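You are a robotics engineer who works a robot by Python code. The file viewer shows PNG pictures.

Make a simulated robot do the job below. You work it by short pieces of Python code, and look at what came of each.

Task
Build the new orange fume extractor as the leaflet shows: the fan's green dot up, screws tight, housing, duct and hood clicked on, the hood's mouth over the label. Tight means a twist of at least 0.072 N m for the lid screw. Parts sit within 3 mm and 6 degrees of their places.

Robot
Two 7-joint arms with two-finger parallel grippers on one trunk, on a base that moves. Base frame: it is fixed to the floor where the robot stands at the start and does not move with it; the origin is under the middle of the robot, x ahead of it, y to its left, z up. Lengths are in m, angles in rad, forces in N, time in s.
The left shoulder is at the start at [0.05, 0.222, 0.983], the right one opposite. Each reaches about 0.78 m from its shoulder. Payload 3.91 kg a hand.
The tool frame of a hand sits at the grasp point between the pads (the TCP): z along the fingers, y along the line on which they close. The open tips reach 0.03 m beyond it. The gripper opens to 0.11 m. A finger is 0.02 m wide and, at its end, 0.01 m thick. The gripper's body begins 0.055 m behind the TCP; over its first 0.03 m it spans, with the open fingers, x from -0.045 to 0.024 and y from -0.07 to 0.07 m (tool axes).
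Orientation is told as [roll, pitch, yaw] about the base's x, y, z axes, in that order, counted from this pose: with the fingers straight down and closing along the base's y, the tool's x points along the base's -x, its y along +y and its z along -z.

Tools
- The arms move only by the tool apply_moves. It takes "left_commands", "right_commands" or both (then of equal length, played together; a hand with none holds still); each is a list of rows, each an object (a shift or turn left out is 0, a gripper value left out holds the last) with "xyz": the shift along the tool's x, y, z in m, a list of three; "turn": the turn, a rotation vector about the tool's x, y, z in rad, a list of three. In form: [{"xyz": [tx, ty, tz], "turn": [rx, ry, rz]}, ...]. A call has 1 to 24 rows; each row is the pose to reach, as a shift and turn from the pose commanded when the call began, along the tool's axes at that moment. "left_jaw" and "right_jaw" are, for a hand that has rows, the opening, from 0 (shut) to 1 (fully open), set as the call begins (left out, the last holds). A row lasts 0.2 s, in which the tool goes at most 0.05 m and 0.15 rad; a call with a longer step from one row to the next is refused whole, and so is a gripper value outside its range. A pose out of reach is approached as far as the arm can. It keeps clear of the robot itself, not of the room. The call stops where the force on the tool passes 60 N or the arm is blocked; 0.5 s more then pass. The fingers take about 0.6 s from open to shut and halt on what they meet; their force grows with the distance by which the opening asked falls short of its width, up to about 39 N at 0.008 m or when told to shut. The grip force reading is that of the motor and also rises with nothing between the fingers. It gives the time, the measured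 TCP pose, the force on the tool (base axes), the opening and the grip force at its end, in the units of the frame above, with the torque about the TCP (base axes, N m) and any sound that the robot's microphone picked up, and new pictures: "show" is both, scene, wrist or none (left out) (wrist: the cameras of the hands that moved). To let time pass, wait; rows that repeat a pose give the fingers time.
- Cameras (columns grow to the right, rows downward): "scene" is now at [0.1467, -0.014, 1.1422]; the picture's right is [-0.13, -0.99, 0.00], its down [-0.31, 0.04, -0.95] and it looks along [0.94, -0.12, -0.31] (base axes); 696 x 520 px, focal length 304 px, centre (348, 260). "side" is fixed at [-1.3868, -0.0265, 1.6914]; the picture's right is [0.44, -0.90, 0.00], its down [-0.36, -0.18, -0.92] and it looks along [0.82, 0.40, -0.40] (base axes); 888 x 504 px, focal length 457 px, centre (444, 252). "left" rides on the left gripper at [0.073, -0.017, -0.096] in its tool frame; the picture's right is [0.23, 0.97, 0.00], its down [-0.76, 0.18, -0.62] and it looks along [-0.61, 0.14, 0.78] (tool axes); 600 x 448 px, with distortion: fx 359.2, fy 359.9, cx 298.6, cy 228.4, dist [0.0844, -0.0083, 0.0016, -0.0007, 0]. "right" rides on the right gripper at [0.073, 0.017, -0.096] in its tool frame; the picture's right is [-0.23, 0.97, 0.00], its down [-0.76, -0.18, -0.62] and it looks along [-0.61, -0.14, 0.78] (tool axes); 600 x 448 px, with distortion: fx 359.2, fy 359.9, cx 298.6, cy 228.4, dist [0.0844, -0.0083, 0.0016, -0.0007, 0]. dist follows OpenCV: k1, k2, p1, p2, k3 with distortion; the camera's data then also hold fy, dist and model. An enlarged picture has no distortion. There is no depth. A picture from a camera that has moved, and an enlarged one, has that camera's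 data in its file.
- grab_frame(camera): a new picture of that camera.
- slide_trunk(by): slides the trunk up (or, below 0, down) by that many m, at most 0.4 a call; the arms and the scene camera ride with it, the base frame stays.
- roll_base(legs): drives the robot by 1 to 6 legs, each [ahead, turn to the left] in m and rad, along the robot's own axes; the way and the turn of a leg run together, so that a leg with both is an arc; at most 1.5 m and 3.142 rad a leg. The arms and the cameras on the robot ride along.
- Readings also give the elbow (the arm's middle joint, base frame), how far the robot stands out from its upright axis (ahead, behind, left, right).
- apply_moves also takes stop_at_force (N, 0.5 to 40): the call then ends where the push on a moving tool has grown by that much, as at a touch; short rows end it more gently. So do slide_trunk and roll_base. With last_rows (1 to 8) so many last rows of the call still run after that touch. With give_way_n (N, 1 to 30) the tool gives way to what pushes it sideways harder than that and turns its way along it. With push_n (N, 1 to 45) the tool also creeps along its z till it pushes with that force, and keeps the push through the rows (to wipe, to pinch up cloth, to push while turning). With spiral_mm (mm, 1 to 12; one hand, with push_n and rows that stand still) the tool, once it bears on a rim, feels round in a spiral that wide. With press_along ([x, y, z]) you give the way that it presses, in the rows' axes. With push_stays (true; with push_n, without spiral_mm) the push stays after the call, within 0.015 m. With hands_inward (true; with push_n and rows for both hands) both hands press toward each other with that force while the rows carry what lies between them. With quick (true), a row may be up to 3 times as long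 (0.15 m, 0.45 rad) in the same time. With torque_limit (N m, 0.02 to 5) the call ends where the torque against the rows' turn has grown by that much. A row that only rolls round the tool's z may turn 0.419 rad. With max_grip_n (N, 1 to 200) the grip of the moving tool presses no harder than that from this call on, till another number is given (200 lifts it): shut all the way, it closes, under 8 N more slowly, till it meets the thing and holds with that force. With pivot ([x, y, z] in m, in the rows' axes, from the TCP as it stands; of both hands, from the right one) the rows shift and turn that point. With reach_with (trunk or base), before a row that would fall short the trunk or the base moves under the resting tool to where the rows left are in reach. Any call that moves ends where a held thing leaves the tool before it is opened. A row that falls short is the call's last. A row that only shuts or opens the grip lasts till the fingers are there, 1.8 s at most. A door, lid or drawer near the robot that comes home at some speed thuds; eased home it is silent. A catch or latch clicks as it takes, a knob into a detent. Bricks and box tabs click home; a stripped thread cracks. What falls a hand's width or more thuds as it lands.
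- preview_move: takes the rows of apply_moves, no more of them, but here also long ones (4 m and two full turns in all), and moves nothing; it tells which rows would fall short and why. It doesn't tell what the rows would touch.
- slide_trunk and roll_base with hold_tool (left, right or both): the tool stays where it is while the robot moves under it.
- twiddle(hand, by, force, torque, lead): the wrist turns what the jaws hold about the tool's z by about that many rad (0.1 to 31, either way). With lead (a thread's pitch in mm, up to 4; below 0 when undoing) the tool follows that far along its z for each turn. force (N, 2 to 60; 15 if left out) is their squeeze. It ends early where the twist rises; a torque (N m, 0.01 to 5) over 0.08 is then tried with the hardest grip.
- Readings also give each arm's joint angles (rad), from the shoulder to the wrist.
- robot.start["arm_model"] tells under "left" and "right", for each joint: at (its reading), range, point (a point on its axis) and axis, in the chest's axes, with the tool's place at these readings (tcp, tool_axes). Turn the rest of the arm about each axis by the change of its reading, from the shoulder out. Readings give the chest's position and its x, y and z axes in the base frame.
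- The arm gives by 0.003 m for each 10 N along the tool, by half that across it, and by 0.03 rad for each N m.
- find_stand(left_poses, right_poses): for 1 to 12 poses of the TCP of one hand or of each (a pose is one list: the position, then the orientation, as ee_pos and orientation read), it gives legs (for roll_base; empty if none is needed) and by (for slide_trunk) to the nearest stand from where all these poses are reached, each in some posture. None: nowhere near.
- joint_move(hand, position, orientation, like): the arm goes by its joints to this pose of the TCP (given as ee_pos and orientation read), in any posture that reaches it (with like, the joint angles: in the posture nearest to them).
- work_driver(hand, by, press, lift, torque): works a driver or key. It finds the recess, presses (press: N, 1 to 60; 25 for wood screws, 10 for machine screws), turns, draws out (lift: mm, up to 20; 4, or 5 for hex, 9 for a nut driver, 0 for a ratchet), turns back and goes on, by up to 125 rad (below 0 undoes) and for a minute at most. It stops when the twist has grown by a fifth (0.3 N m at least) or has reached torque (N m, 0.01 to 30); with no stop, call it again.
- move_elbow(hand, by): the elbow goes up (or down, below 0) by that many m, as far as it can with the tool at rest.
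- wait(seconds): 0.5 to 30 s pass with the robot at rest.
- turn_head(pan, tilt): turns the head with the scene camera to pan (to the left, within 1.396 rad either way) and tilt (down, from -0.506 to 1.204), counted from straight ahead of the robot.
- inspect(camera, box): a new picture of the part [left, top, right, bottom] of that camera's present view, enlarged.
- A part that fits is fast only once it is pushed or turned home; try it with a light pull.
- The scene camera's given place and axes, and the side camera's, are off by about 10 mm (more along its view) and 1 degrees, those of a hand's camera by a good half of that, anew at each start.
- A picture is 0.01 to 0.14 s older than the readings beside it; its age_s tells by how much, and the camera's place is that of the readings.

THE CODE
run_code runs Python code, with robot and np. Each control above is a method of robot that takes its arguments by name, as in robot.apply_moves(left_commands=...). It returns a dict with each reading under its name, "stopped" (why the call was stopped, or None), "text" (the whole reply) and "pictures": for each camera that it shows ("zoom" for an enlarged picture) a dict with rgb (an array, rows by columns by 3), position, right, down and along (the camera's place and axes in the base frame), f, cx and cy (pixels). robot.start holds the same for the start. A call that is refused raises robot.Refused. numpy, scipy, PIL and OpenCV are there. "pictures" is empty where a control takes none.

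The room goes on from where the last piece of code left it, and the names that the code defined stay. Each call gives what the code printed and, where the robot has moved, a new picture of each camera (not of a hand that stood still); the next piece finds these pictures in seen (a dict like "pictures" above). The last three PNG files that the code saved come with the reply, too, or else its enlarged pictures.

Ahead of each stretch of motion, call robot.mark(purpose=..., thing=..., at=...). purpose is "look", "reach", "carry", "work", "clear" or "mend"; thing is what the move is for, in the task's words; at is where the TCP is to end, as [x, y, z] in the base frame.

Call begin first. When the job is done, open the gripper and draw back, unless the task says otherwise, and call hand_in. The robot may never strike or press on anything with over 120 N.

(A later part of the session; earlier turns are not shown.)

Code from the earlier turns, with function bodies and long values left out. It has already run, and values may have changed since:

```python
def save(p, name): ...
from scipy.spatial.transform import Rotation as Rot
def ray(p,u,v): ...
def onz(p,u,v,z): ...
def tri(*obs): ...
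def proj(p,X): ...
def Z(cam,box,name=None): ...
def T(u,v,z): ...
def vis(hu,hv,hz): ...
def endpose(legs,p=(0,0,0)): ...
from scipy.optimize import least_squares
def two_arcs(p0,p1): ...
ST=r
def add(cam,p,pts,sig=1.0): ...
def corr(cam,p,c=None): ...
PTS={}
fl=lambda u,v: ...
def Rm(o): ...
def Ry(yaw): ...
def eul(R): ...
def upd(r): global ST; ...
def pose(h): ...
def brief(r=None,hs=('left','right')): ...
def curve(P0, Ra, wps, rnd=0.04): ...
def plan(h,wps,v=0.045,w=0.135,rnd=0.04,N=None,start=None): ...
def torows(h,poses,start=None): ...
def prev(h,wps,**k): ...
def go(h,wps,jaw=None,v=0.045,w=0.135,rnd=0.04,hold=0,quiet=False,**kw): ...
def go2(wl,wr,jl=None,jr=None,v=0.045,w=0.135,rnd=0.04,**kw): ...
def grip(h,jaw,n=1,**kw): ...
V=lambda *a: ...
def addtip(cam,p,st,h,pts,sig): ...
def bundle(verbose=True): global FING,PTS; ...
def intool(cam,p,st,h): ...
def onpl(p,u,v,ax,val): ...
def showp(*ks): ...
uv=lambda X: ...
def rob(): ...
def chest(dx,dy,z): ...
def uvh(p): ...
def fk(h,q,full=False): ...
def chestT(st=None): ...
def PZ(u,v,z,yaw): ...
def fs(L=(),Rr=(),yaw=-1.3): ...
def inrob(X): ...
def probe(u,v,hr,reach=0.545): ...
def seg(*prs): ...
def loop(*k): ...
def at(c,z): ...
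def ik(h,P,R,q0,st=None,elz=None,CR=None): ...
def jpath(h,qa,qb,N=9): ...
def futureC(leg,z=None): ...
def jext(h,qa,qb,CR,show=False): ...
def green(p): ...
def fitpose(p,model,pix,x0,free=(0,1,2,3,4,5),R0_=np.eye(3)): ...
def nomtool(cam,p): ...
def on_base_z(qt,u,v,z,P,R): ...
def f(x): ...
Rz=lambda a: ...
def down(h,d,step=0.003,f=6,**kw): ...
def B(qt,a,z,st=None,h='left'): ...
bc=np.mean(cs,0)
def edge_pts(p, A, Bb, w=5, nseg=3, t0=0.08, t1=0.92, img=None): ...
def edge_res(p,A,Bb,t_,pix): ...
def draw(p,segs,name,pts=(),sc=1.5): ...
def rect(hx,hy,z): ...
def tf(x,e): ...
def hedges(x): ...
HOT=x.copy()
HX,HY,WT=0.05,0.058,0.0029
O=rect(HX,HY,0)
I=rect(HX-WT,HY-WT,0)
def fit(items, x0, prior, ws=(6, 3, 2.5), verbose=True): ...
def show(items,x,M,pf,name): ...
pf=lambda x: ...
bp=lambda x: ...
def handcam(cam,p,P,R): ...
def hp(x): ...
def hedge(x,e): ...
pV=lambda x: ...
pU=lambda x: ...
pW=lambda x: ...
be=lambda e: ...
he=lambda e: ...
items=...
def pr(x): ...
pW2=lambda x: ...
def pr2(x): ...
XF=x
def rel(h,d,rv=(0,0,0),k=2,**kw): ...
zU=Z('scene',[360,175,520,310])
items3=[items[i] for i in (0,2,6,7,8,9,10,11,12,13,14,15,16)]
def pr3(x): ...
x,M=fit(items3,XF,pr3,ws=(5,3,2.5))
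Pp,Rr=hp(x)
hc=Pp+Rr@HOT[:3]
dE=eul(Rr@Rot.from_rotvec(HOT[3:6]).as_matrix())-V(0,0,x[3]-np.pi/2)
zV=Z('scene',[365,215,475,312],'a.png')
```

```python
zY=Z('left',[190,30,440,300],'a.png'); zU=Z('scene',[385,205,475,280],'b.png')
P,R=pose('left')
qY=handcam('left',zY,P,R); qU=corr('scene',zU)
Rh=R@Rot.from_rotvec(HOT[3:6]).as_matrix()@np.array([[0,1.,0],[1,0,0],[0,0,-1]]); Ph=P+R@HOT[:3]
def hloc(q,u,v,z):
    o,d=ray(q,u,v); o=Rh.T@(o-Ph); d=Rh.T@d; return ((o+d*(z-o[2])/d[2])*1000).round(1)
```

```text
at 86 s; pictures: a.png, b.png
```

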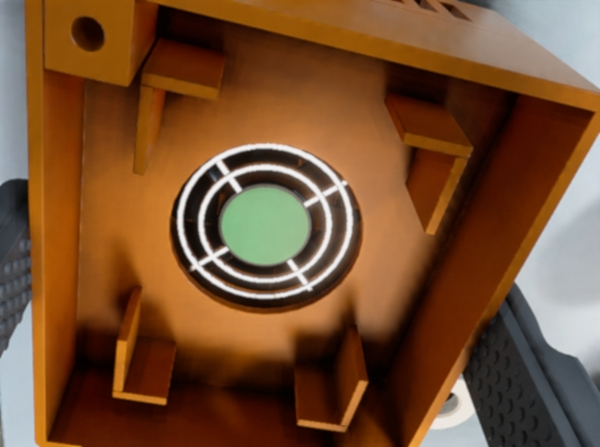

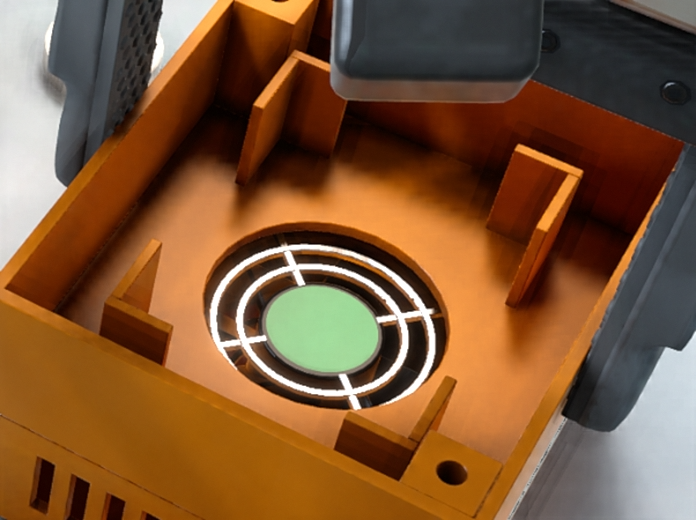

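```python
for z in (-0.005,-0.006):
    print(z,'left',[hloc(qY,*a,z) for a in [(112,398),(166,405),(167,398),(116,341),(125,341),(473,146),(405,132),(403,146),(435,236),(425,232),(140,72),(220,87),(217,100),(134,172),(143,173),(347,433),(296,426),(297,418),(368,381),(359,380)]])
    print(z,'scene',[hloc(qU,*a,z) for a in [(583,172),(518,145),(514,151),(546,231),(536,228),(104,299),(167,334),(173,326),(153,239),(162,243)]])
for z in (-0.030,-0.031,-0.032): print(z,[hloc(qU,*a,z) for a in [(486,227),(506,304),(236,181),(331,157)]],[hloc(qY,*a,z) for a in [(386,96),(178,344),(296,368),(226,53)]],hloc(qY,87,34,0),hloc(qU,452,472,0))
ybase=-0.2215; ypl=ybase-np.pi/2
prev('right',[(at(bc,0.99),Ry(ypl)),(at(bc,0.87),Ry(ypl))]);
```

```text
-0.005 left [array([-31.8, -40.6,  -5. ]), array([-17.8, -40.2,  -5. ]), array([-17.9, -37.5,  -5. ]), array([-32. , -20.8,  -5. ]), array([-29.9, -20.3,  -5. ]), array([31.1, 42.9, -5. ]), array([17.5, 42.7, -5. ]), array([18.1, 40. , -5. ]), array([31.6, 23. , -5. ]), array([29.2, 23.4, -5. ]), array([-31.8,  42.6,  -5. ]), array([-17.7,  43.1,  -5. ]), array([-17.8,  40.8,  -5. ]), array([-31.3,  23.5,  -5. ]), array([-29.6,  23.7,  -5. ]), array([ 31.9, -40.5,  -5. ]), array([ 17.5, -40.7,  -5. ]), array([ 17. , -37.6,  -5. ]), array([ 31.3, -20.4,  -5. ]), array([ 28.9, -20.5,  -5. ])]
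-0.005 scene [array([-33.8, -37.6,  -5. ]), array([-20.2, -37.5,  -5. ]), array([-20.2, -35.5,  -5. ]), array([-33.6, -18.5,  -5. ]), array([-31.6, -18.1,  -5. ]), array([30.2, 44.4, -5. ]), array([16.2, 45.4, -5. ]), array([16.1, 43.1, -5. ]), array([29.5, 25.6, -5. ]), array([27.5, 25.6, -5. ])]
-0.006 left [array([-31.9, -41.7,  -6. ]), array([-17.8, -41.2,  -6. ]), array([-17.9, -38.6,  -6. ]), array([-32.1, -21.7,  -6. ]), array([-30. , -21.2,  -6. ]), array([31.5, 42.6, -6. ]), array([17.8, 42.3, -6. ]), array([18.4, 39.7, -6. ]), array([32.1, 22.4, -6. ]), array([29.6, 22.9, -6. ]), array([-32. ,  42.3,  -6. ]), array([-17.7,  42.8,  -6. ]), array([-17.8,  40.4,  -6. ]), array([-31.5,  23. ,  -6. ]), array([-29.7,  23.2,  -6. ]), array([ 32.3, -41.5,  -6. ]), array([ 17.8, -41.8,  -6. ]), array([ 17.3, -38.6,  -6. ]), array([ 31.7, -21.3,  -6. ]), array([ 29.3, -21.4,  -6. ])]
-0.006 scene [array([-33.7, -38.6,  -6. ]), array([-20.1, -38.6,  -6. ]), array([-20. , -36.5,  -6. ]), array([-33.5, -19.5,  -6. ]), array([-31.5, -19.1,  -6. ]), array([30.5, 43.6, -6. ]), array([16.4, 44.6, -6. ]), array([16.4, 42.3, -6. ]), array([29.8, 24.8, -6. ]), array([27.8, 24.7, -6. ])]
-0.03 [array([-20.1, -37.7, -30. ]), array([-31.7, -19.9, -30. ]), array([ 29.9, -20.6, -30. ]), array([ 15.9, -38.4, -30. ])] [array([ 18.2,  41.3, -30. ]), array([-17.5, -40.4, -30. ]), array([ 18.8, -42.2, -30. ]), array([-17.8,  42.3, -30. ])] [-40.   48.2   0. ] [-41.4  49.7   0. ]
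-0.031 [array([-20. , -38.6, -31. ]), array([-31.6, -20.9, -31. ]), array([ 30.2, -21.5, -31. ]), array([ 16.1, -39.4, -31. ])] [array([ 18.5,  41.1, -31. ]), array([-17.5, -41.3, -31. ]), array([ 19.1, -43.1, -31. ]), array([-17.8,  42.1, -31. ])] [-40.   48.2   0. ] [-41.4  49.7   0. ]
-0.032 [array([-19.8, -39.6, -32. ]), array([-31.5, -21.8, -32. ]), array([ 30.5, -22.4, -32. ]), array([ 16.3, -40.4, -32. ])] [array([ 18.7,  40.8, -32. ]), array([-17.5, -42.1, -32. ]), array([ 19.3, -43.9, -32. ]), array([-17.9,  41.8, -32. ])] [-40.   48.2   0. ] [-41.4  49.7   0. ]
12 right hand would fall short: row 7, 8, 9, 10, 11, 12 (row 7: the arm would meet the other arm; short by 0.016 m and 0.0 rad; the last pose is in reach with the trunk moved by -0.3 m; with reach_with the robot looks for a place from which the rows are in reach)
at 86 s; pictures: scene, side
```

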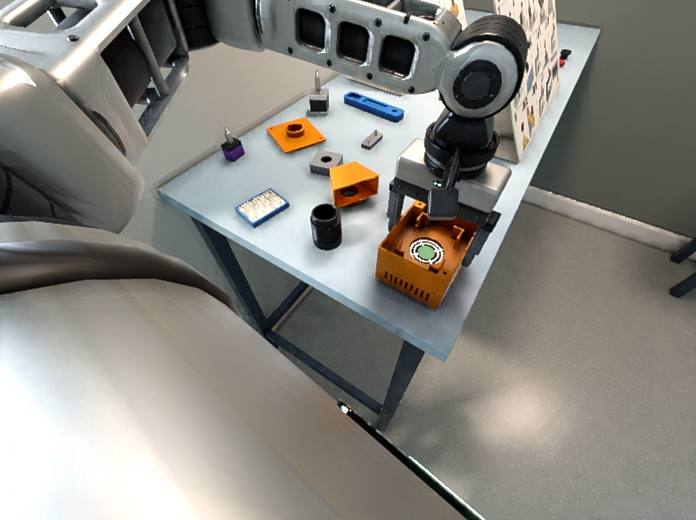

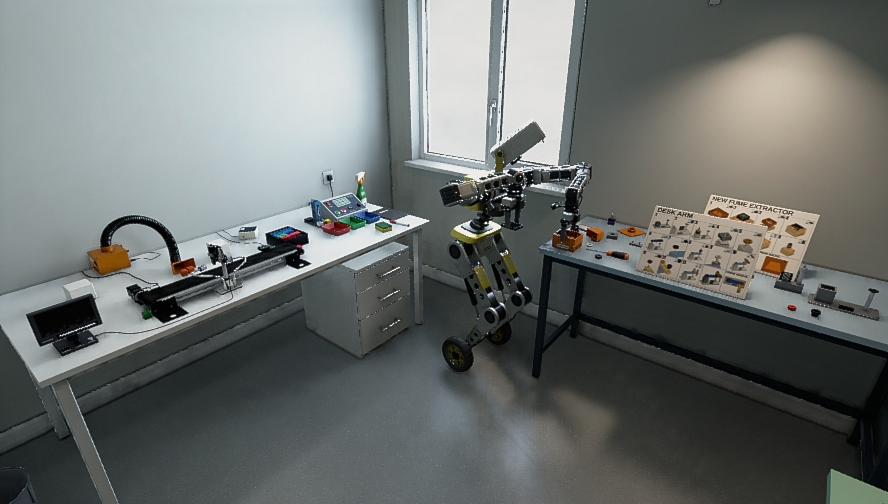

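```python
robot.mark(purpose='clear',thing='housing',at=[0.7387,0.3486,0.95])
r=rel('left',(0,0,-0.0048),k=2)
P,R=pose('left')
fc=np.mean([PTS['f%d'%i] for i in (1,2,3,4)],0); e=PTS['f1']+PTS['f4']-PTS['f2']-PTS['f3']; yf=np.arctan2(e[1],e[0]); print(fc,yf); loop('f1','f2','f3','f4')
wl=[(at(P,0.955),R),(at(fc,0.955),Ry(yf)),(at(fc,0.885),Ry(yf))]
PR,RR=pose('right')
wr=[(at(bc,0.99)+V(-0.05,0.02,0),Ry(ypl)),(at(bc,0.945),Ry(ypl))]
pl=plan('left',wl,rnd=0.05); pl=[(P,R)]*2+pl; N=len(pl)+3
pr_=[(PR,RR)]*5+plan('right',wr,N=N-5); pl+= [pl[-1]]*3
print(N,robot.preview_move(left_commands=torows('left',pl),right_commands=torows('right',pr_))['text'])
print([round(float(np.linalg.norm((a[0]-b[0])[:2])),3) for a,b in zip(pl,pr_)])
for ez in (1.03,1.08,1.13):
    qb,e=ik('left',at(fc,0.835),Ry(yf),ST['left_joint angles'],elz=ez); print(qb,e,uv(chestT()[0]+chestT()[1]@fk('left',qb,True)[2][3]))
```

```text
t 86.3 stopped None ["left joints allow a turn about the tool's z of: [4.363, -1.571]", 'stops so far: 1']
  left [0.7389, 0.3486, 0.8831] [0.006, 0.002, -1.789] F [1.4, 0.3, -0.3] T [0.01, 0.01, -0.04] w 0.0991 g 34.2 
     q [1.726, 0.703, -1.775, 2.023, 1.634, -1.431, 1.381] el [1.024, 0.3637, 1.1124]
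[1.0372 0.3208 0.8112] -1.9830983701817286
f1 f2 0.0782 1.161
f2 f3 0.0572 -0.422
f3 f4 0.0776 -1.985
f4 f1 0.0569 2.73
16 every row is in reach
[0.371, 0.371, 0.371, 0.379, 0.416, 0.436, 0.437, 0.438, 0.441, 0.444, 0.442, 0.407, 0.37, 0.335, 0.311, 0.3]
[ 2.4133  1.6683 -2.5556  2.0332  1.4406 -1.4738  0.2924] 0.013318111309679649 (1.042, 0.823, 1.055)
[ 1.3339  1.6219 -1.5345  2.0328  1.4914 -1.3863  0.302 ] 4.495755865597913e-05 (1.043, 0.819, 1.079)
[ 0.0077  1.761  -0.3338  2.0328  1.602  -1.1964  0.3067] 0.00032445607155586875 (1.037, 0.805, 1.13)
at 86 s; pictures: scene, left, side
```

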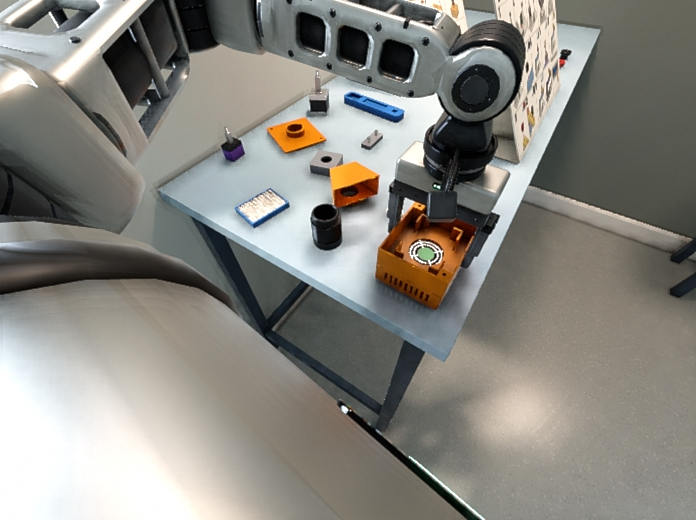

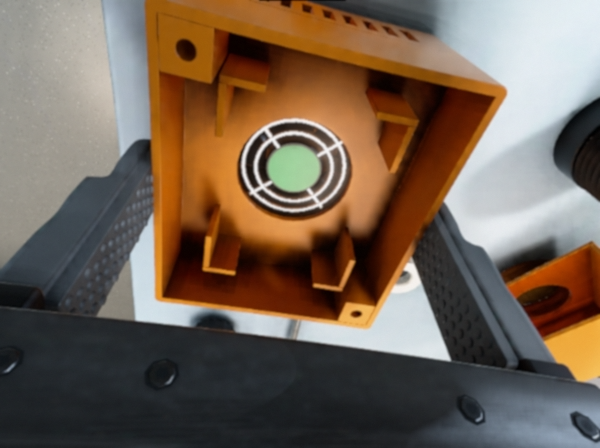

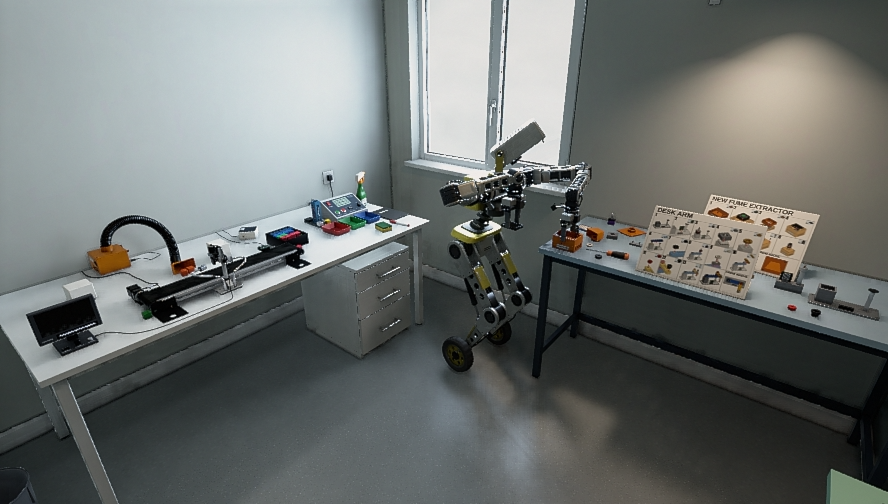

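```python
prev('left',wl+[(at(fc,0.835),Ry(yf)),(at(fc,0.955),Ry(yf)),(at(bc,0.955),Ry(ypl)),(at(bc,0.885),Ry(ypl))]);
robot.mark(purpose='carry',thing='black filter pad',at=[bc[0],bc[1],0.875])
r=upd(robot.apply_moves(left_commands=torows('left',pl),right_commands=torows('right',pr_),left_jaw=1.0)); brief(r); print(uv(np.array(r['left_elbow'])))
zA=Z('right',[150,0,450,224],'a.png'); zU=Z('scene',[360,175,520,310],'b.png'); ST12=ST
```

```text
22 every row is in reach
t 90.2 stopped None ["left joints allow a turn about the tool's z of: [3.142, -2.618]", "right joints allow a turn about the tool's z of: [3.665, -1.222]", 'stops so far: 1']
  left [1.0409, 0.3219, 0.8827] [0.0, -0.003, -1.989] F [-0.6, -0.1, 0.0] T [0.01, 0.0, 0.0] w 0.1102 g 0.0 
     q [1.719, 1.649, -1.733, 2.047, 1.555, -1.56, 0.278] el [1.213, 0.5554, 1.076]
  right [0.7377, 0.3518, 0.9472] [-0.004, 0.001, -1.796] F [0.2, -0.8, -0.4] T [0.01, 0.01, 0.01] w 0.0573 g 13.2 
     q [1.908, -0.175, -1.754, 1.33, -1.187, 1.431, -1.77] el [0.4846, 0.485, 1.1715]
(1.046, 0.828, 1.076)
at 90 s; pictures: scene, right, left, side, a.png, b.png
```

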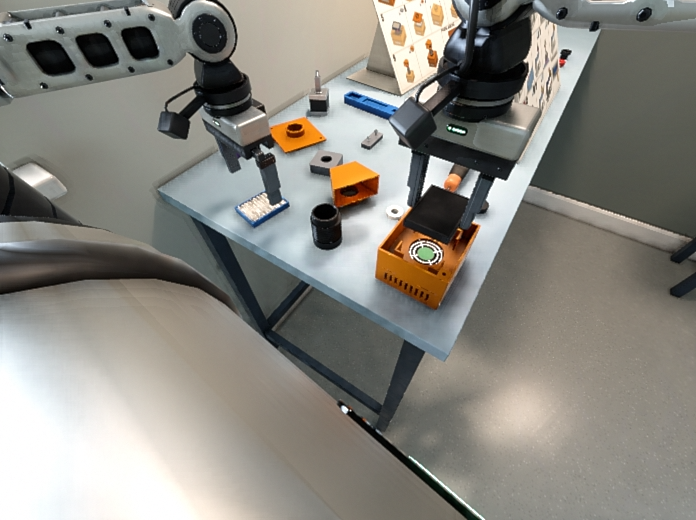

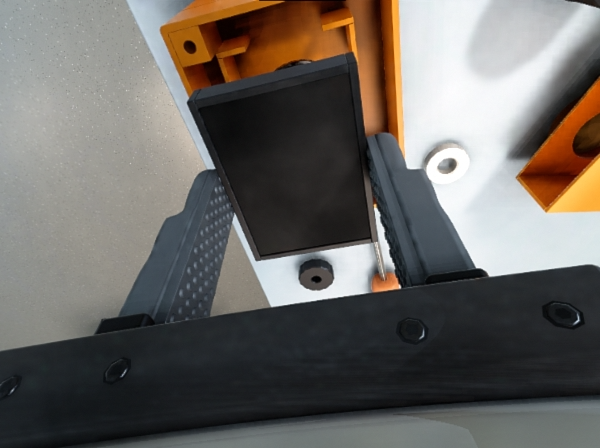

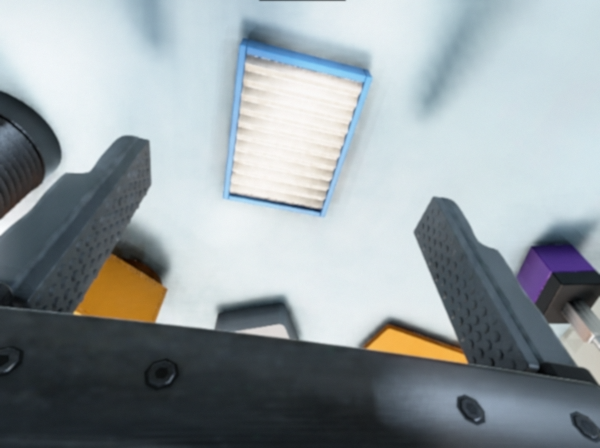

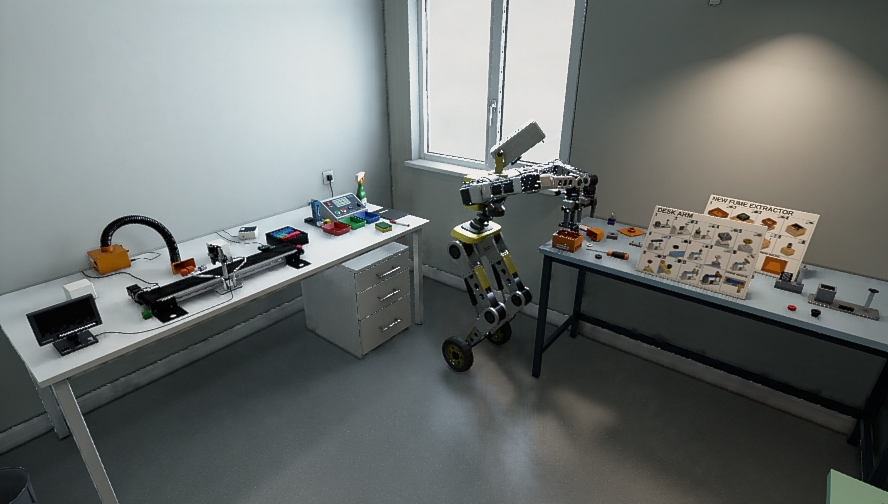

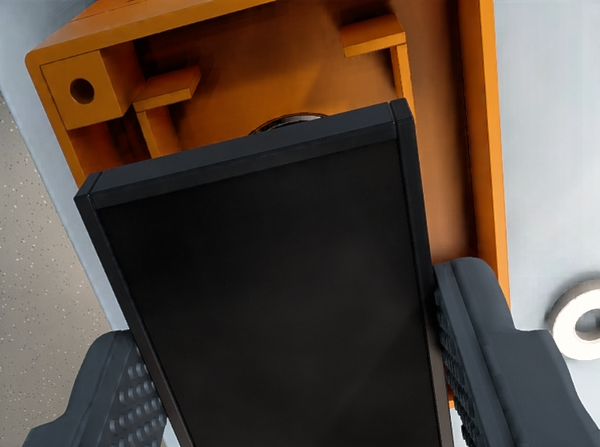

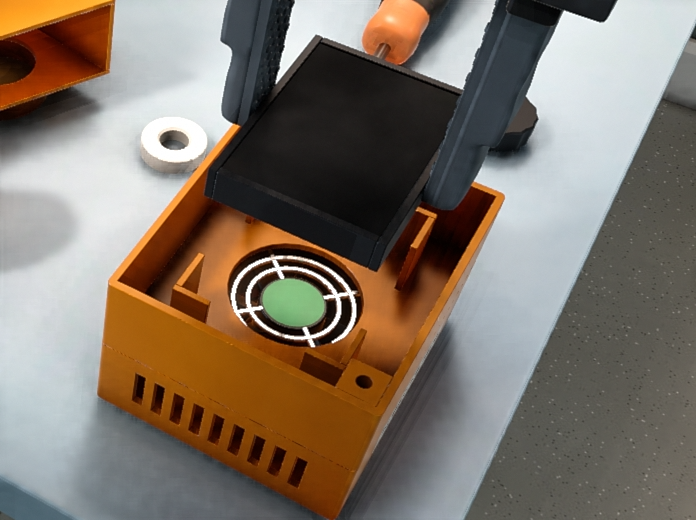

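```python
zA2=Z('right',[140,40,440,275])
MT=np.array([[0,1.,0],[1,0,0],[0,0,-1]])
def tedge(x,e):
    Rr=Rot.from_rotvec(x[3:6]).as_matrix()@MT; return tuple(x[:3]+Rr@a for a in e)
qt=nomtool('right',zA2); pf=lambda x:qt
PX,PY=0.029,0.039
items=[(pf,lambda x:tedge(x,rect(PX,x[6],-x[7])['N']),.08,.92,4),(pf,lambda x:tedge(x,rect(PX,x[6],0)['N']),.08,.92,4),(pf,lambda x:tedge(x,rect(PX,x[6],0)['F']),.08,.92,4),(pf,lambda x:tedge(x,rect(PX,x[6],0)['B']),.04,.3,2),(pf,lambda x:tedge(x,rect(PX,x[6],0)['B']),.75,.97,1),(pf,lambda x:tedge(x,rect(PX,x[6],0)['L']),.65,.95,2),(pf,lambda x:tedge(x,rect(PX,x[6],0)['L']),.03,.25,1)]
x,M=fit(items,[0,0,0.0225,0,0,0,0.039,0.012],lambda x:np.r_[x[3:5]/0.005,(x[6]-0.039)/0.0003,(x[7]-0.012)/0.0005],ws=(8,4,2.5)); show(items,x,M,pf,'a.png'); PADT=x
qU=corr('scene',zU); pU=lambda x:qU
items=[(pU,be(O['N']),.06,.94,3),(pU,be(I['N']),.25,.94,3),(pU,be(rect(HX,HY,-0.068)['N']),.06,.94,3),(pU,be(O['B']),.04,.45,2),(pU,be(I['B']),.04,.45,2),(pU,be(O['F']),.86,.96,1),(pU,be(I['F']),.86,.97,1),(pU,be(I['L']),.05,.8,3),(pU,be(O['L']),.05,.9,3),(pU,be((V(HX-.0004,HY-.0004,0),V(HX-.0004,HY-.0004,-.068))),.1,.9,2)]
x,M=fit(items,[0.7388,0.3495,0.8704,-0.2215],lambda x:[],ws=(6,3,2.5)); show(items,x,M,pU,'b.png'); HB=x; itemsH=items
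```

```text
[-0.0006 -0.0005  0.0222  0.0019 -0.0036 -0.0007  0.039   0.0115] med 0.11 n 18 out [(0, np.float64(-1.5))]
[ 0.7383  0.3488  0.8706 -0.2199] med 0.29 n 23 out []
at 90 s; pictures: a.png, b.png
```

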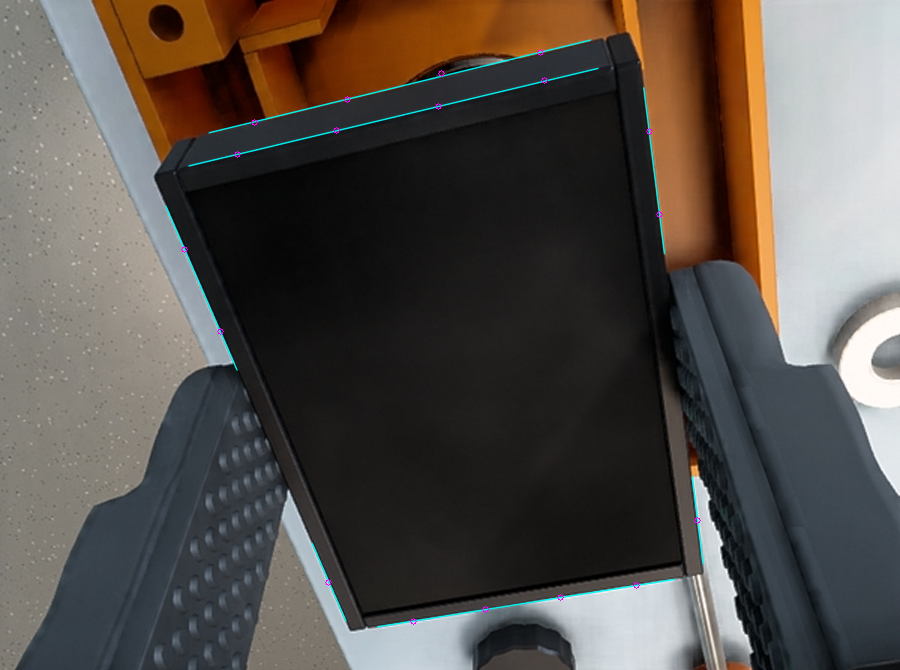

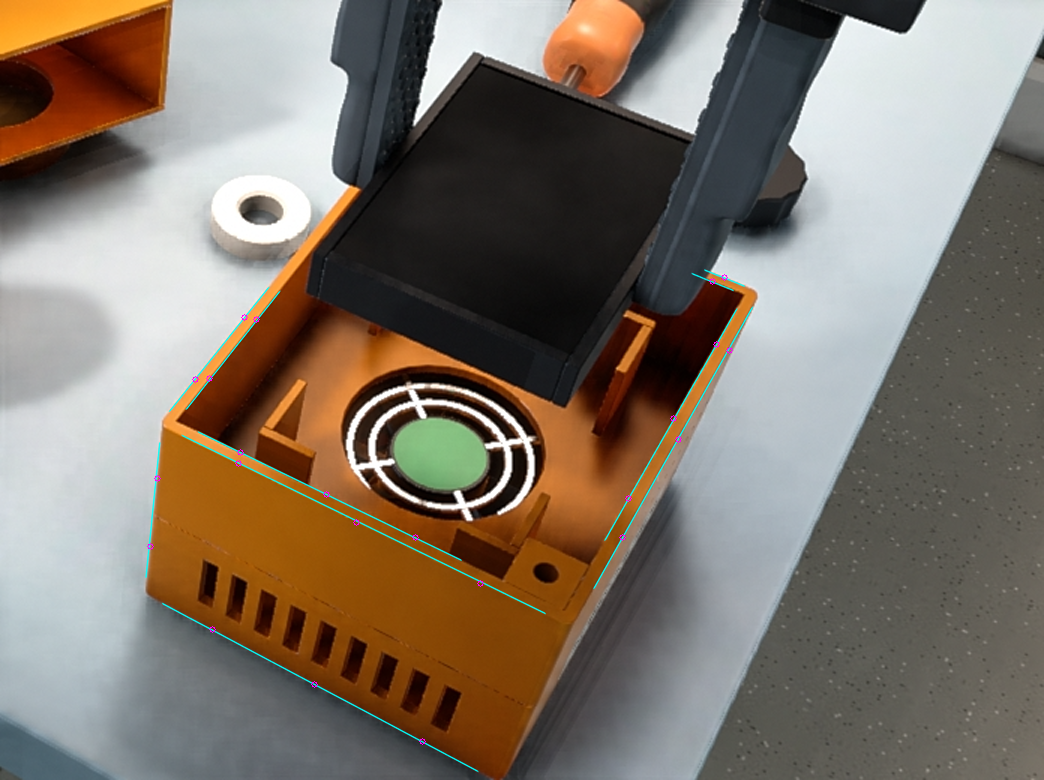

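```python
def held(x,T_,e):
    Pp,Rr=hp(x); return tuple(Pp+Rr@a for a in tedge(T_,e))
def report(x,T_):
    Pp,Rr=hp(x); c=Pp+Rr@T_[:3]; dE=eul(Rr@Rot.from_rotvec(T_[3:6]).as_matrix())-V(0,0,x[3]-np.pi/2)
    print('offset mm',((c-x[:3])*1000).round(2),'rot',dE); return c-x[:3],dE
P,R=pose('right'); pA=lambda x:handcam('right',zA,*hp(x))
pe=lambda e:(lambda x:held(x,PADT,e))
PO=rect(PX,PY,0); PB=rect(PX,PY,-0.0118)
items=itemsH+[(pU,pe(PB['N']),.08,.92,3),(pU,pe(PO['F']),.06,.9,3),(pU,pe(PO['B']),.05,.25,1),(pU,pe(PO['B']),.65,.95,1),(pU,pe(PB['L']),.72,.97,1),
  (pA,be(I['N']),.04,.6,3),(pA,be(O['B']),.12,.6,3),(pA,be(I['B']),.12,.5,3),(pA,be(O['L']),.72,.95,2),(pA,be(I['L']),.73,.86,1)]
def prr(x): return np.r_[x[4:7]/0.003,x[7:10]/0.003]
def prm(x): return np.r_[prr(x),(proj(pA(x),tf(bp(x),(V(-.04,.048,0),V(0,0,0)))[0])-(83,91))/1.0,(proj(qU,hp(x)[0]+hp(x)[1]@tedge(PADT,PO['B'])[1])-(317,35))/1.5]
x0=least_squares(lambda x:np.r_[prm(x),(x[:4]-HB)/0.0002],np.r_[HB,np.zeros(6)],x_scale=0.001).x; print(x0)
x,M=fit(items,x0,prm,ws=(6,3,2.5)); show(items,x,M,pU,'a.png'); show(items,x,M,pA,'b.png'); d,dE=report(x,PADT); XP=x
```

```text
[ 0.7382  0.3488  0.8706 -0.2199 -0.0002  0.0007 -0.0016 -0.0001 -0.0007 -0.0011]
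[ 0.7382  0.3489  0.8707 -0.2198 -0.      0.0004 -0.0011  0.0054 -0.0042 -0.0011] med 0.26 n 43 out []
offset mm [-1.17  3.   53.16] rot [-0.003   0.0036 -0.0057]
at 90 s; pictures: a.png, b.png
```

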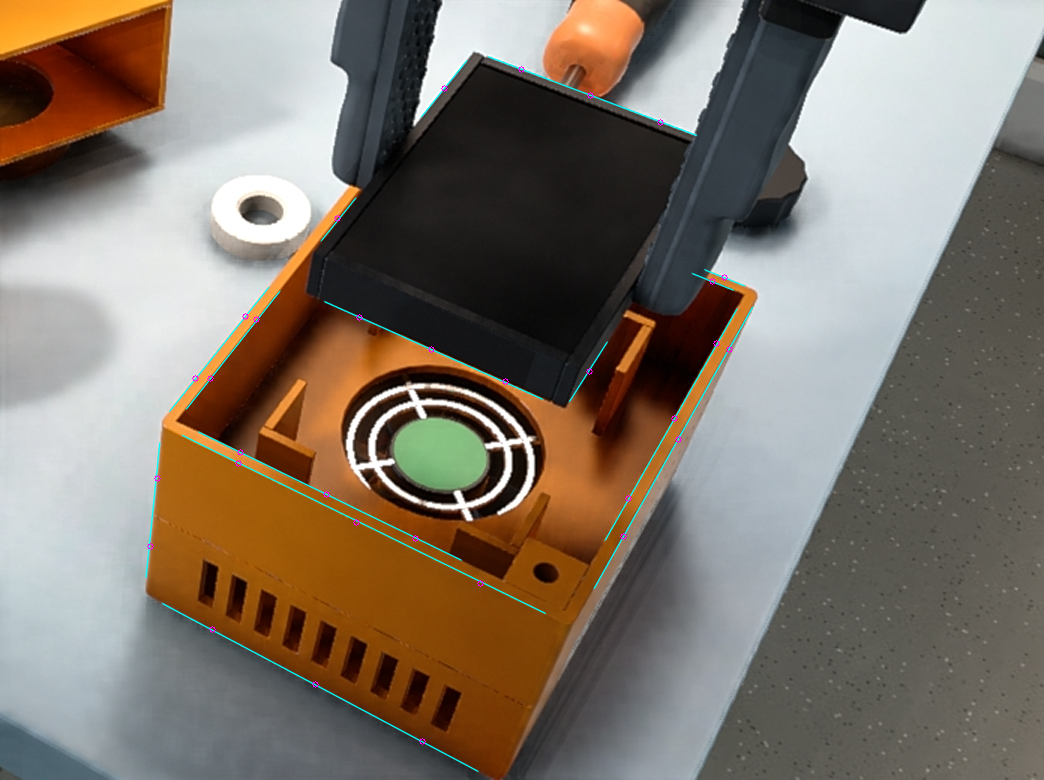

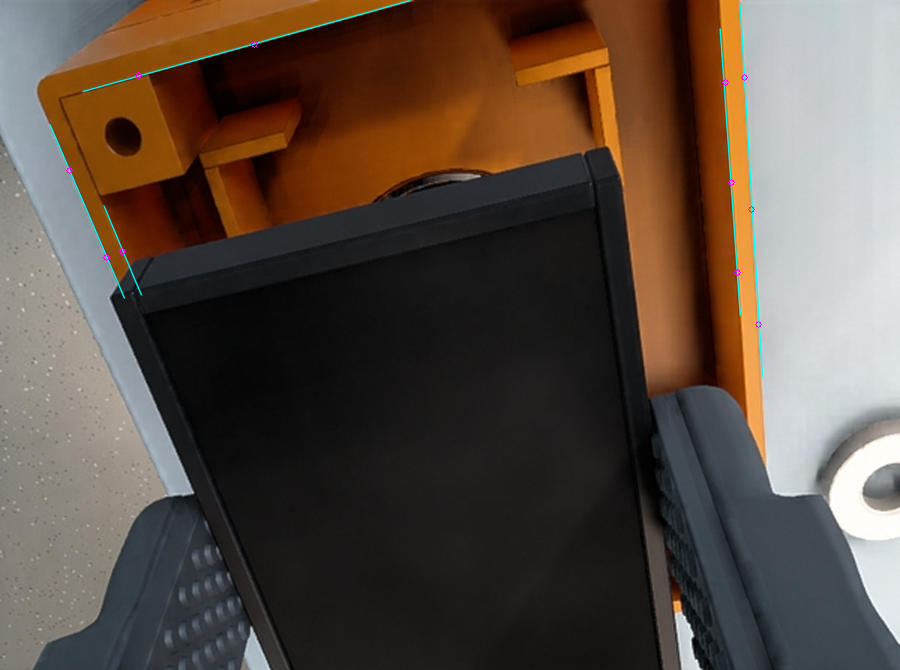

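```python
def relgo(h,d,rv=(0,0,0),v=0.02,early=True,**kw):
    P,R=pose(h); d=np.array(d,float); R2=Rot.from_rotvec(rv).as_matrix()@R
    w=[(P+V(d[0],d[1],d[2]*0.6),R2),(P+d,R2)] if early else [(P+d,R2)]
    return go(h,w,v=v,rnd=0.008,**kw)
relgo('right',(-d[0],-d[1],-0.0447),(0,0,-dE[2]))
zA=Z('right',[100,0,480,284]); zU=Z('scene',[365,195,490,290]); qU=corr('scene',zU); P,R=pose('right')
itemsH2=[(pU,be(O['N']),.06,.94,3),(pU,be(I['N']),.25,.94,3),(pU,be(O['B']),.04,.45,2),(pU,be(I['B']),.04,.45,2),(pU,be(I['L']),.65,.8,1),(pU,be(O['L']),.65,.9,1)]
items=itemsH2+[(pU,pe(PO['F']),.06,.5,2),(pU,pe(PO['B']),.05,.25,1),(pU,pe(PB['N']),.3,.7,2),
  (pA,be(I['N']),.04,.95,4),(pA,be(O['N']),.04,.95,4),(pA,be(O['B']),.05,.35,2),(pA,be(I['B']),.05,.35,2),(pA,be(O['L']),.72,.95,2),(pA,be(I['L']),.73,.86,1),(pA,be(O['F']),.1,.9,3),(pA,be(I['F']),.2,.9,3)]
prq=lambda x:np.r_[(x[:4]-XP[:4])/V(.0007,.0007,.0007,.001),(x[4:7]-XP[4:7])/0.0015,(x[7:10]-XP[7:10])/0.002]
x,M=fit(items,XP,prq,ws=(6,3,2.5)); show(items,x,M,pU,'a.png'); show(items,x,M,pA,'b.png'); d,dE=report(x,PADT)
```

```text
t 91.5 stopped None ["right joints allow a turn about the tool's z of: [3.665, -1.222]", 'stops so far: 1']
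  right [0.7401, 0.3458, 0.9002] [-0.004, 0.0, -1.786] F [0.0, -0.2, -0.8] T [0.0, -0.03, 0.02] w 0.0573 g 14.0 
     q [1.826, -0.197, -1.817, 1.319, -1.25, 1.36, -1.772] el [0.4889, 0.4757, 1.1429]
[ 0.7383  0.3491  0.8708 -0.2197 -0.0004  0.0023 -0.0002  0.0043 -0.0052 -0.0024] med 0.2 n 32 out []
offset mm [ 0.8  -1.38  6.98] rot [-0.0017  0.0017  0.0029]
at 92 s; pictures: scene, right, side, a.png, b.png
```

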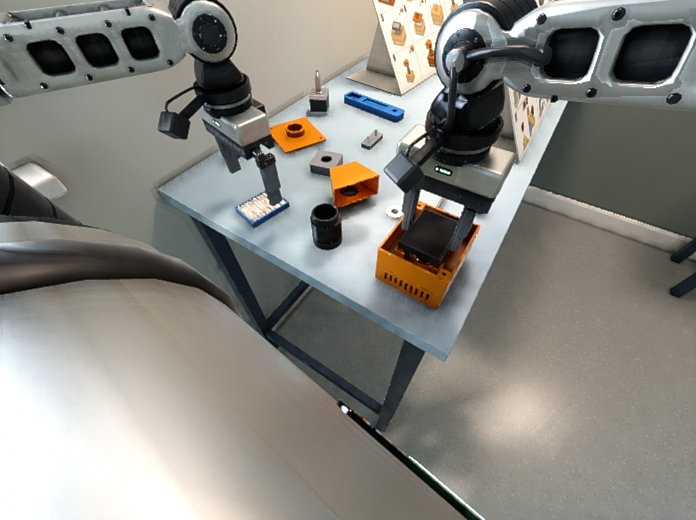

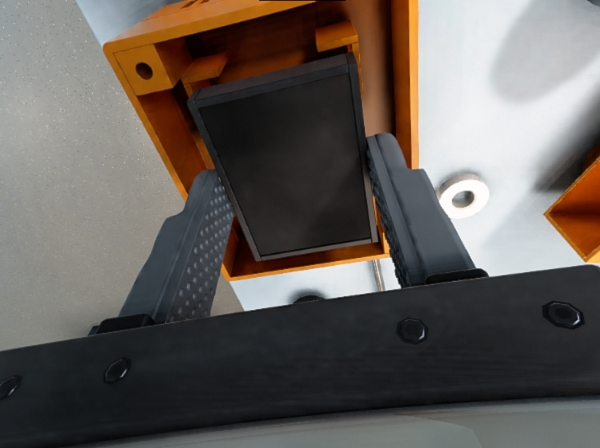

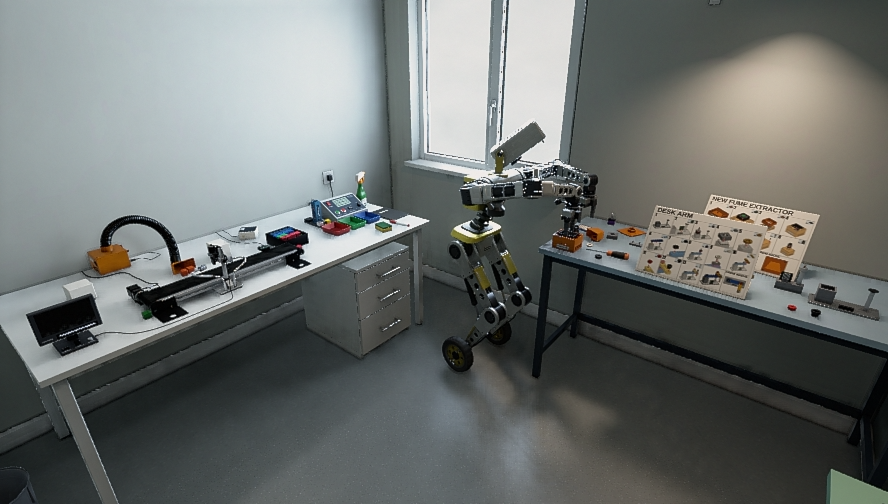

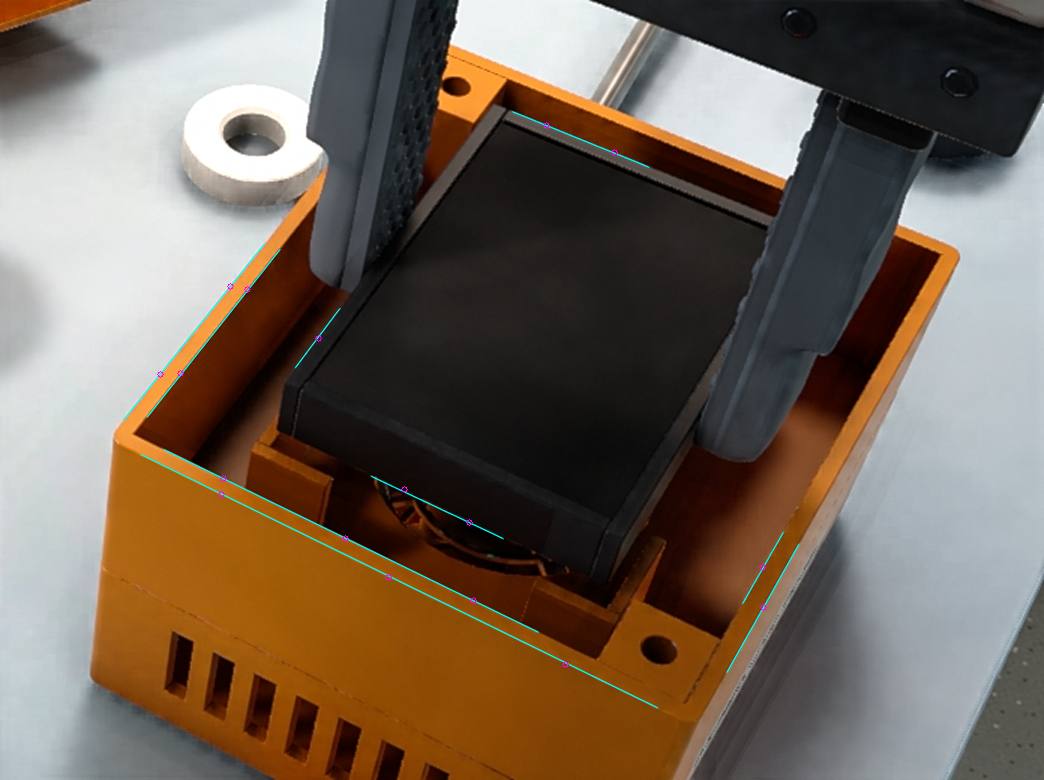

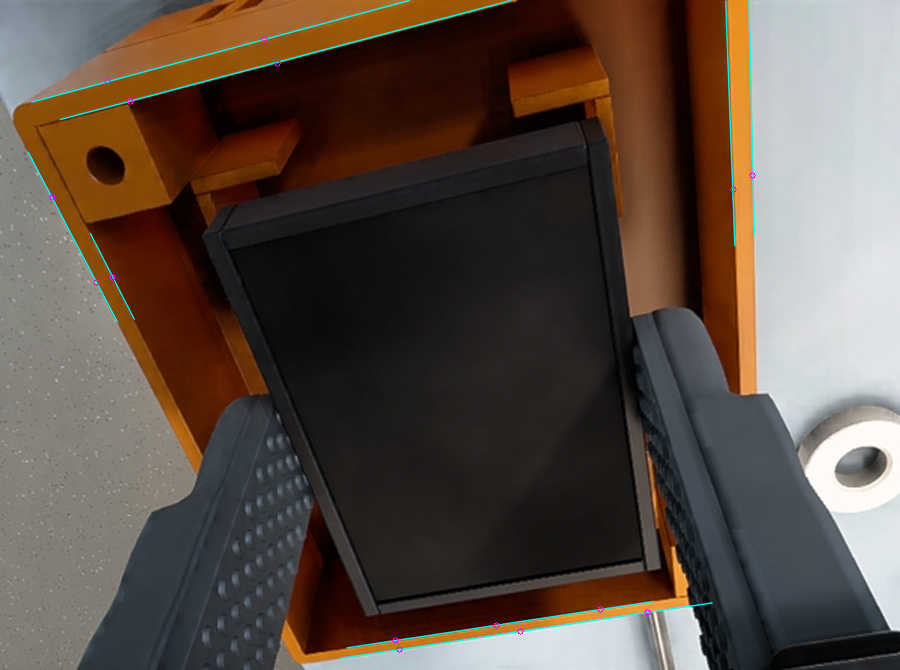

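```python
XP=x
rel('right',(-d[0]*0.9,-d[1]*0.9,0),(0,0,-dE[2]*0.7),k=1)
zA=Z('right',[100,0,480,284]); zU=Z('scene',[365,195,490,290]); qU=corr('scene',zU); P,R=pose('right')
x,M=fit(items,XP,prq,ws=(8,4,2.5)); show(items,x,M,pA,'b.png'); d,dE=report(x,PADT)
```

```text
t 92.2 stopped None ["right joints allow a turn about the tool's z of: [3.665, -1.222]", 'stops so far: 1']
  right [0.7397, 0.3487, 0.9009] [-0.004, 0.0, -1.786] F [0.0, -0.1, 0.1] T [0.01, -0.01, 0.01] w 0.0573 g 13.7 
     q [1.826, -0.192, -1.819, 1.332, -1.251, 1.356, -1.766] el [0.4869, 0.4809, 1.145]
[ 0.7383  0.3493  0.871  -0.2197 -0.0012  0.001  -0.0011  0.0039 -0.006  -0.0027] med 0.26 n 32 out []
offset mm [-0.35  0.04  6.53] rot [-0.0009  0.0015  0.0026]
at 92 s; pictures: scene, side, b.png
```

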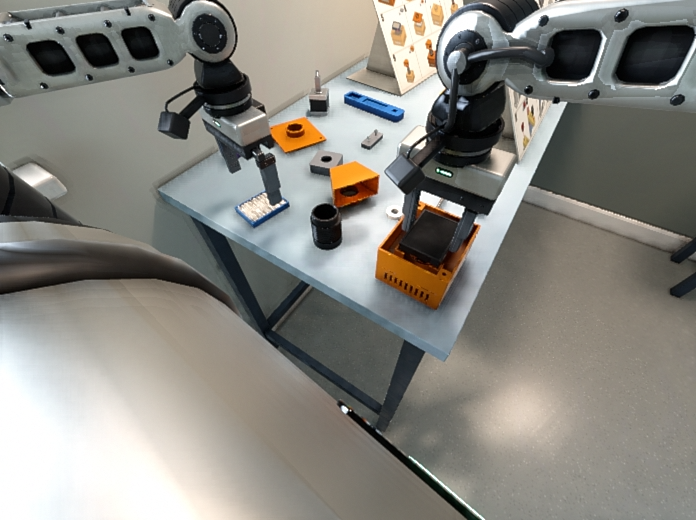

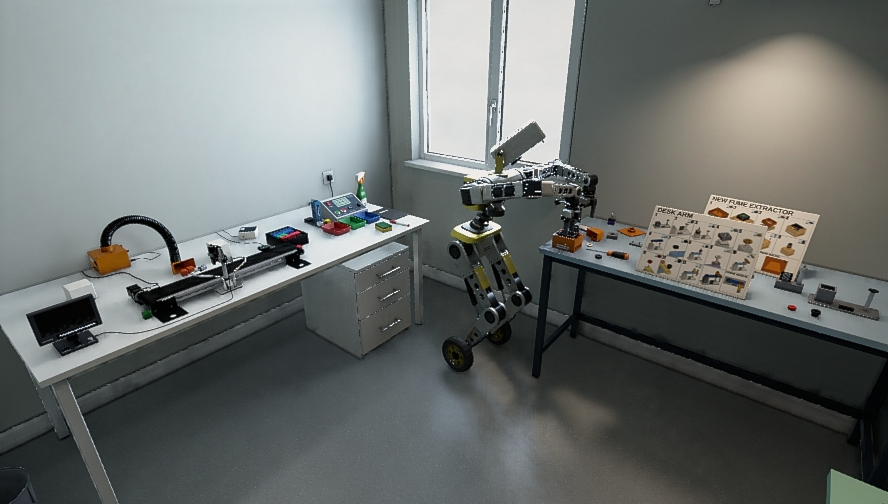

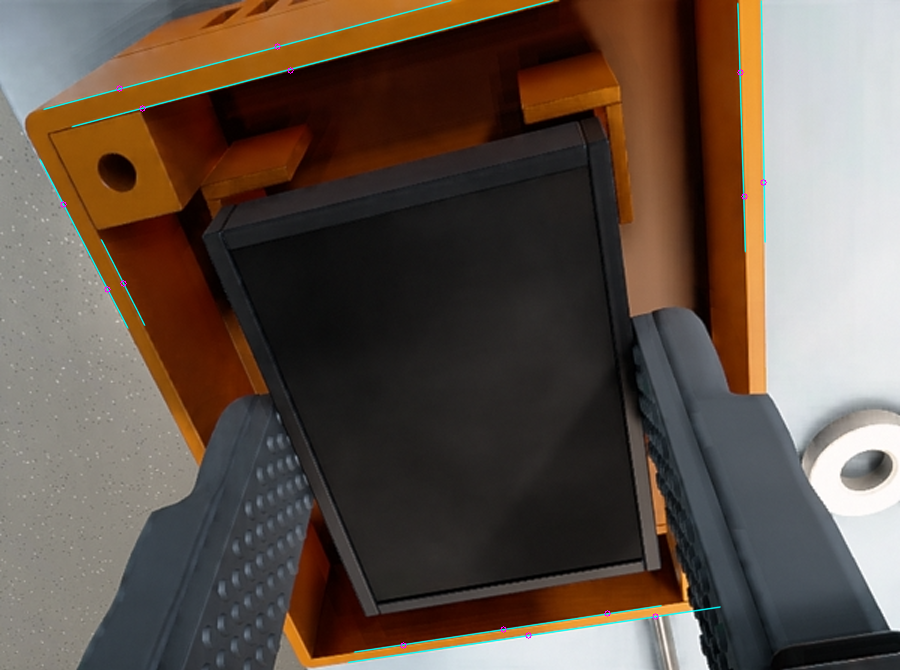

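```python
XP=x
r=rel('right',(0.0002,0,-0.029),k=8,stop_at_force=4)
zA=Z('right',[60,0,520,344],'a.png')
```

```text
t 94.6 stopped stopped in row 8 (right hand): the force on the tool changed by as much as was asked; the commanded pose now lies on the row's line, as far along as the tool got ["right joints allow a turn about the tool's z of: [4.014, -1.222]", 'stops so far: 1', "stopped in row 8 (right hand): the force on the tool changed by as much as was asked; the commanded pose now lies on the row's line, as far along as the tool got"]
  right [0.7397, 0.3481, 0.8757] [-0.004, 0.0, -1.786] F [0.4, -0.8, 0.9] T [-0.02, 0.02, -0.02] w 0.0573 g 13.8 
     q [1.778, -0.202, -1.854, 1.326, -1.286, 1.316, -1.761] el [0.4883, 0.4757, 1.1315]
at 95 s; pictures: scene, right, side, a.png
```

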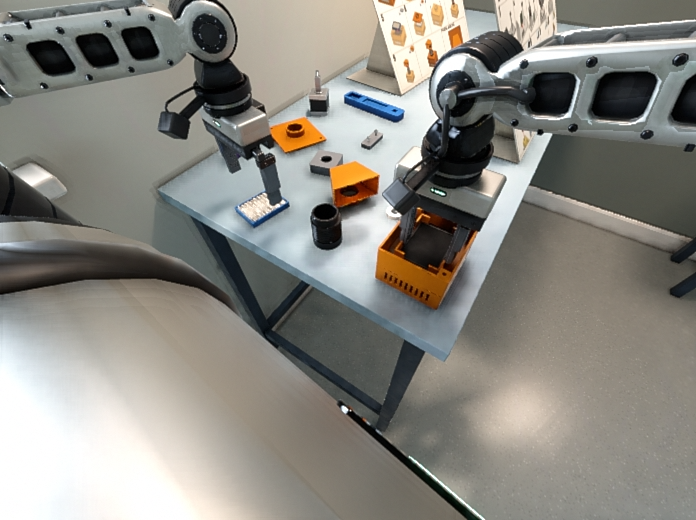

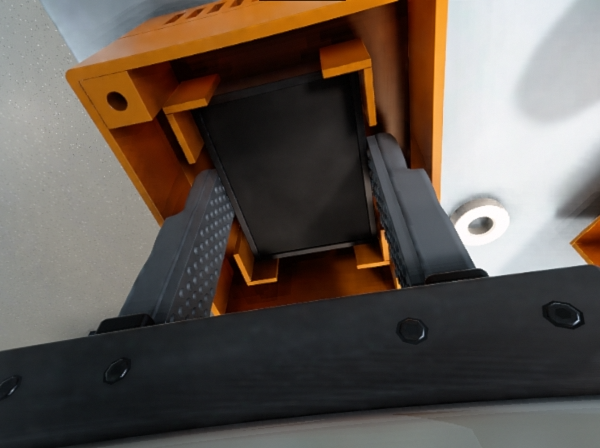

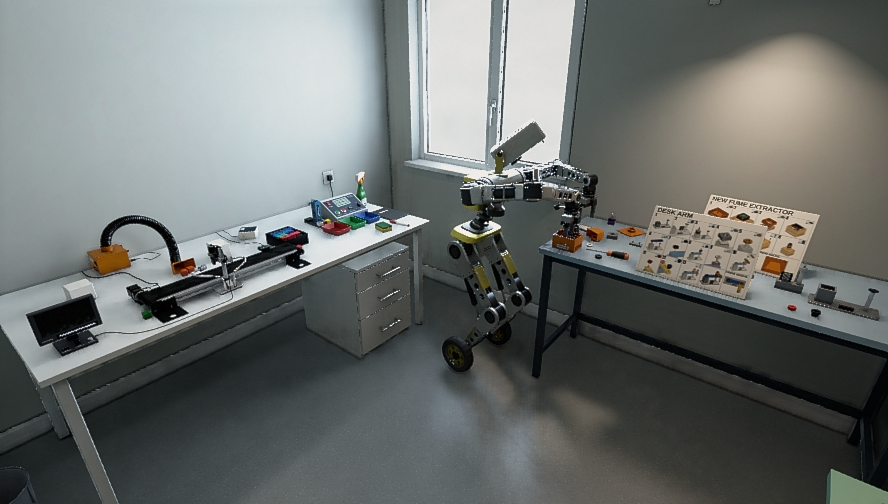

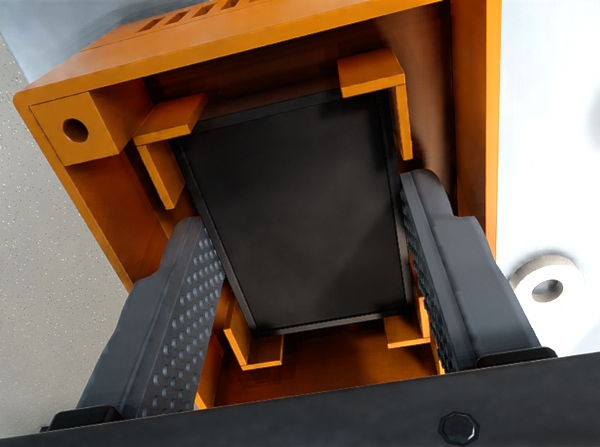

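```python
zA=Z('left',[170,25,430,225]); P,R=pose('left'); qA=handcam('left',zA,P,R); pf=lambda x:qA
fe=lambda k,z=0:(lambda x:tf(bp(x),rect(PX,PY,z)[k]))
items=[(pf,fe('F'),.06,.94,3),(pf,fe('B'),.06,.94,3),(pf,fe('L'),.06,.94,3),(pf,fe('N',-0.012),.06,.94,3),(pf,fe('N'),.06,.94,3)]
x0=least_squares(lambda x:np.concatenate([proj(qA,tf(bp(x),PO[k])[0])-proj(qA,onz(handcam('left',robot_left,P,R),*a,0.813)) for k,a in zip('NBFL',[(241,44),(372,77),(325,217),(223,197)])]+[[(x[2]-0.813)*1e4]]),[fc[0],fc[1],0.813,yf+np.pi/2]).x if (robot_left:=robot.grab_frame(camera='left')['pictures']['left']) else 0
print(x0)
x,M=fit(items,x0,lambda x:[],ws=(5,3,2.5)); show(items,x,M,pf,'a.png'); FB=x
```

```text
[ 1.0387  0.3228  0.8129 -0.4202]
[ 1.0385  0.3223  0.8131 -0.4157] med 0.32 n 15 out []
at 95 s; pictures: a.png
```

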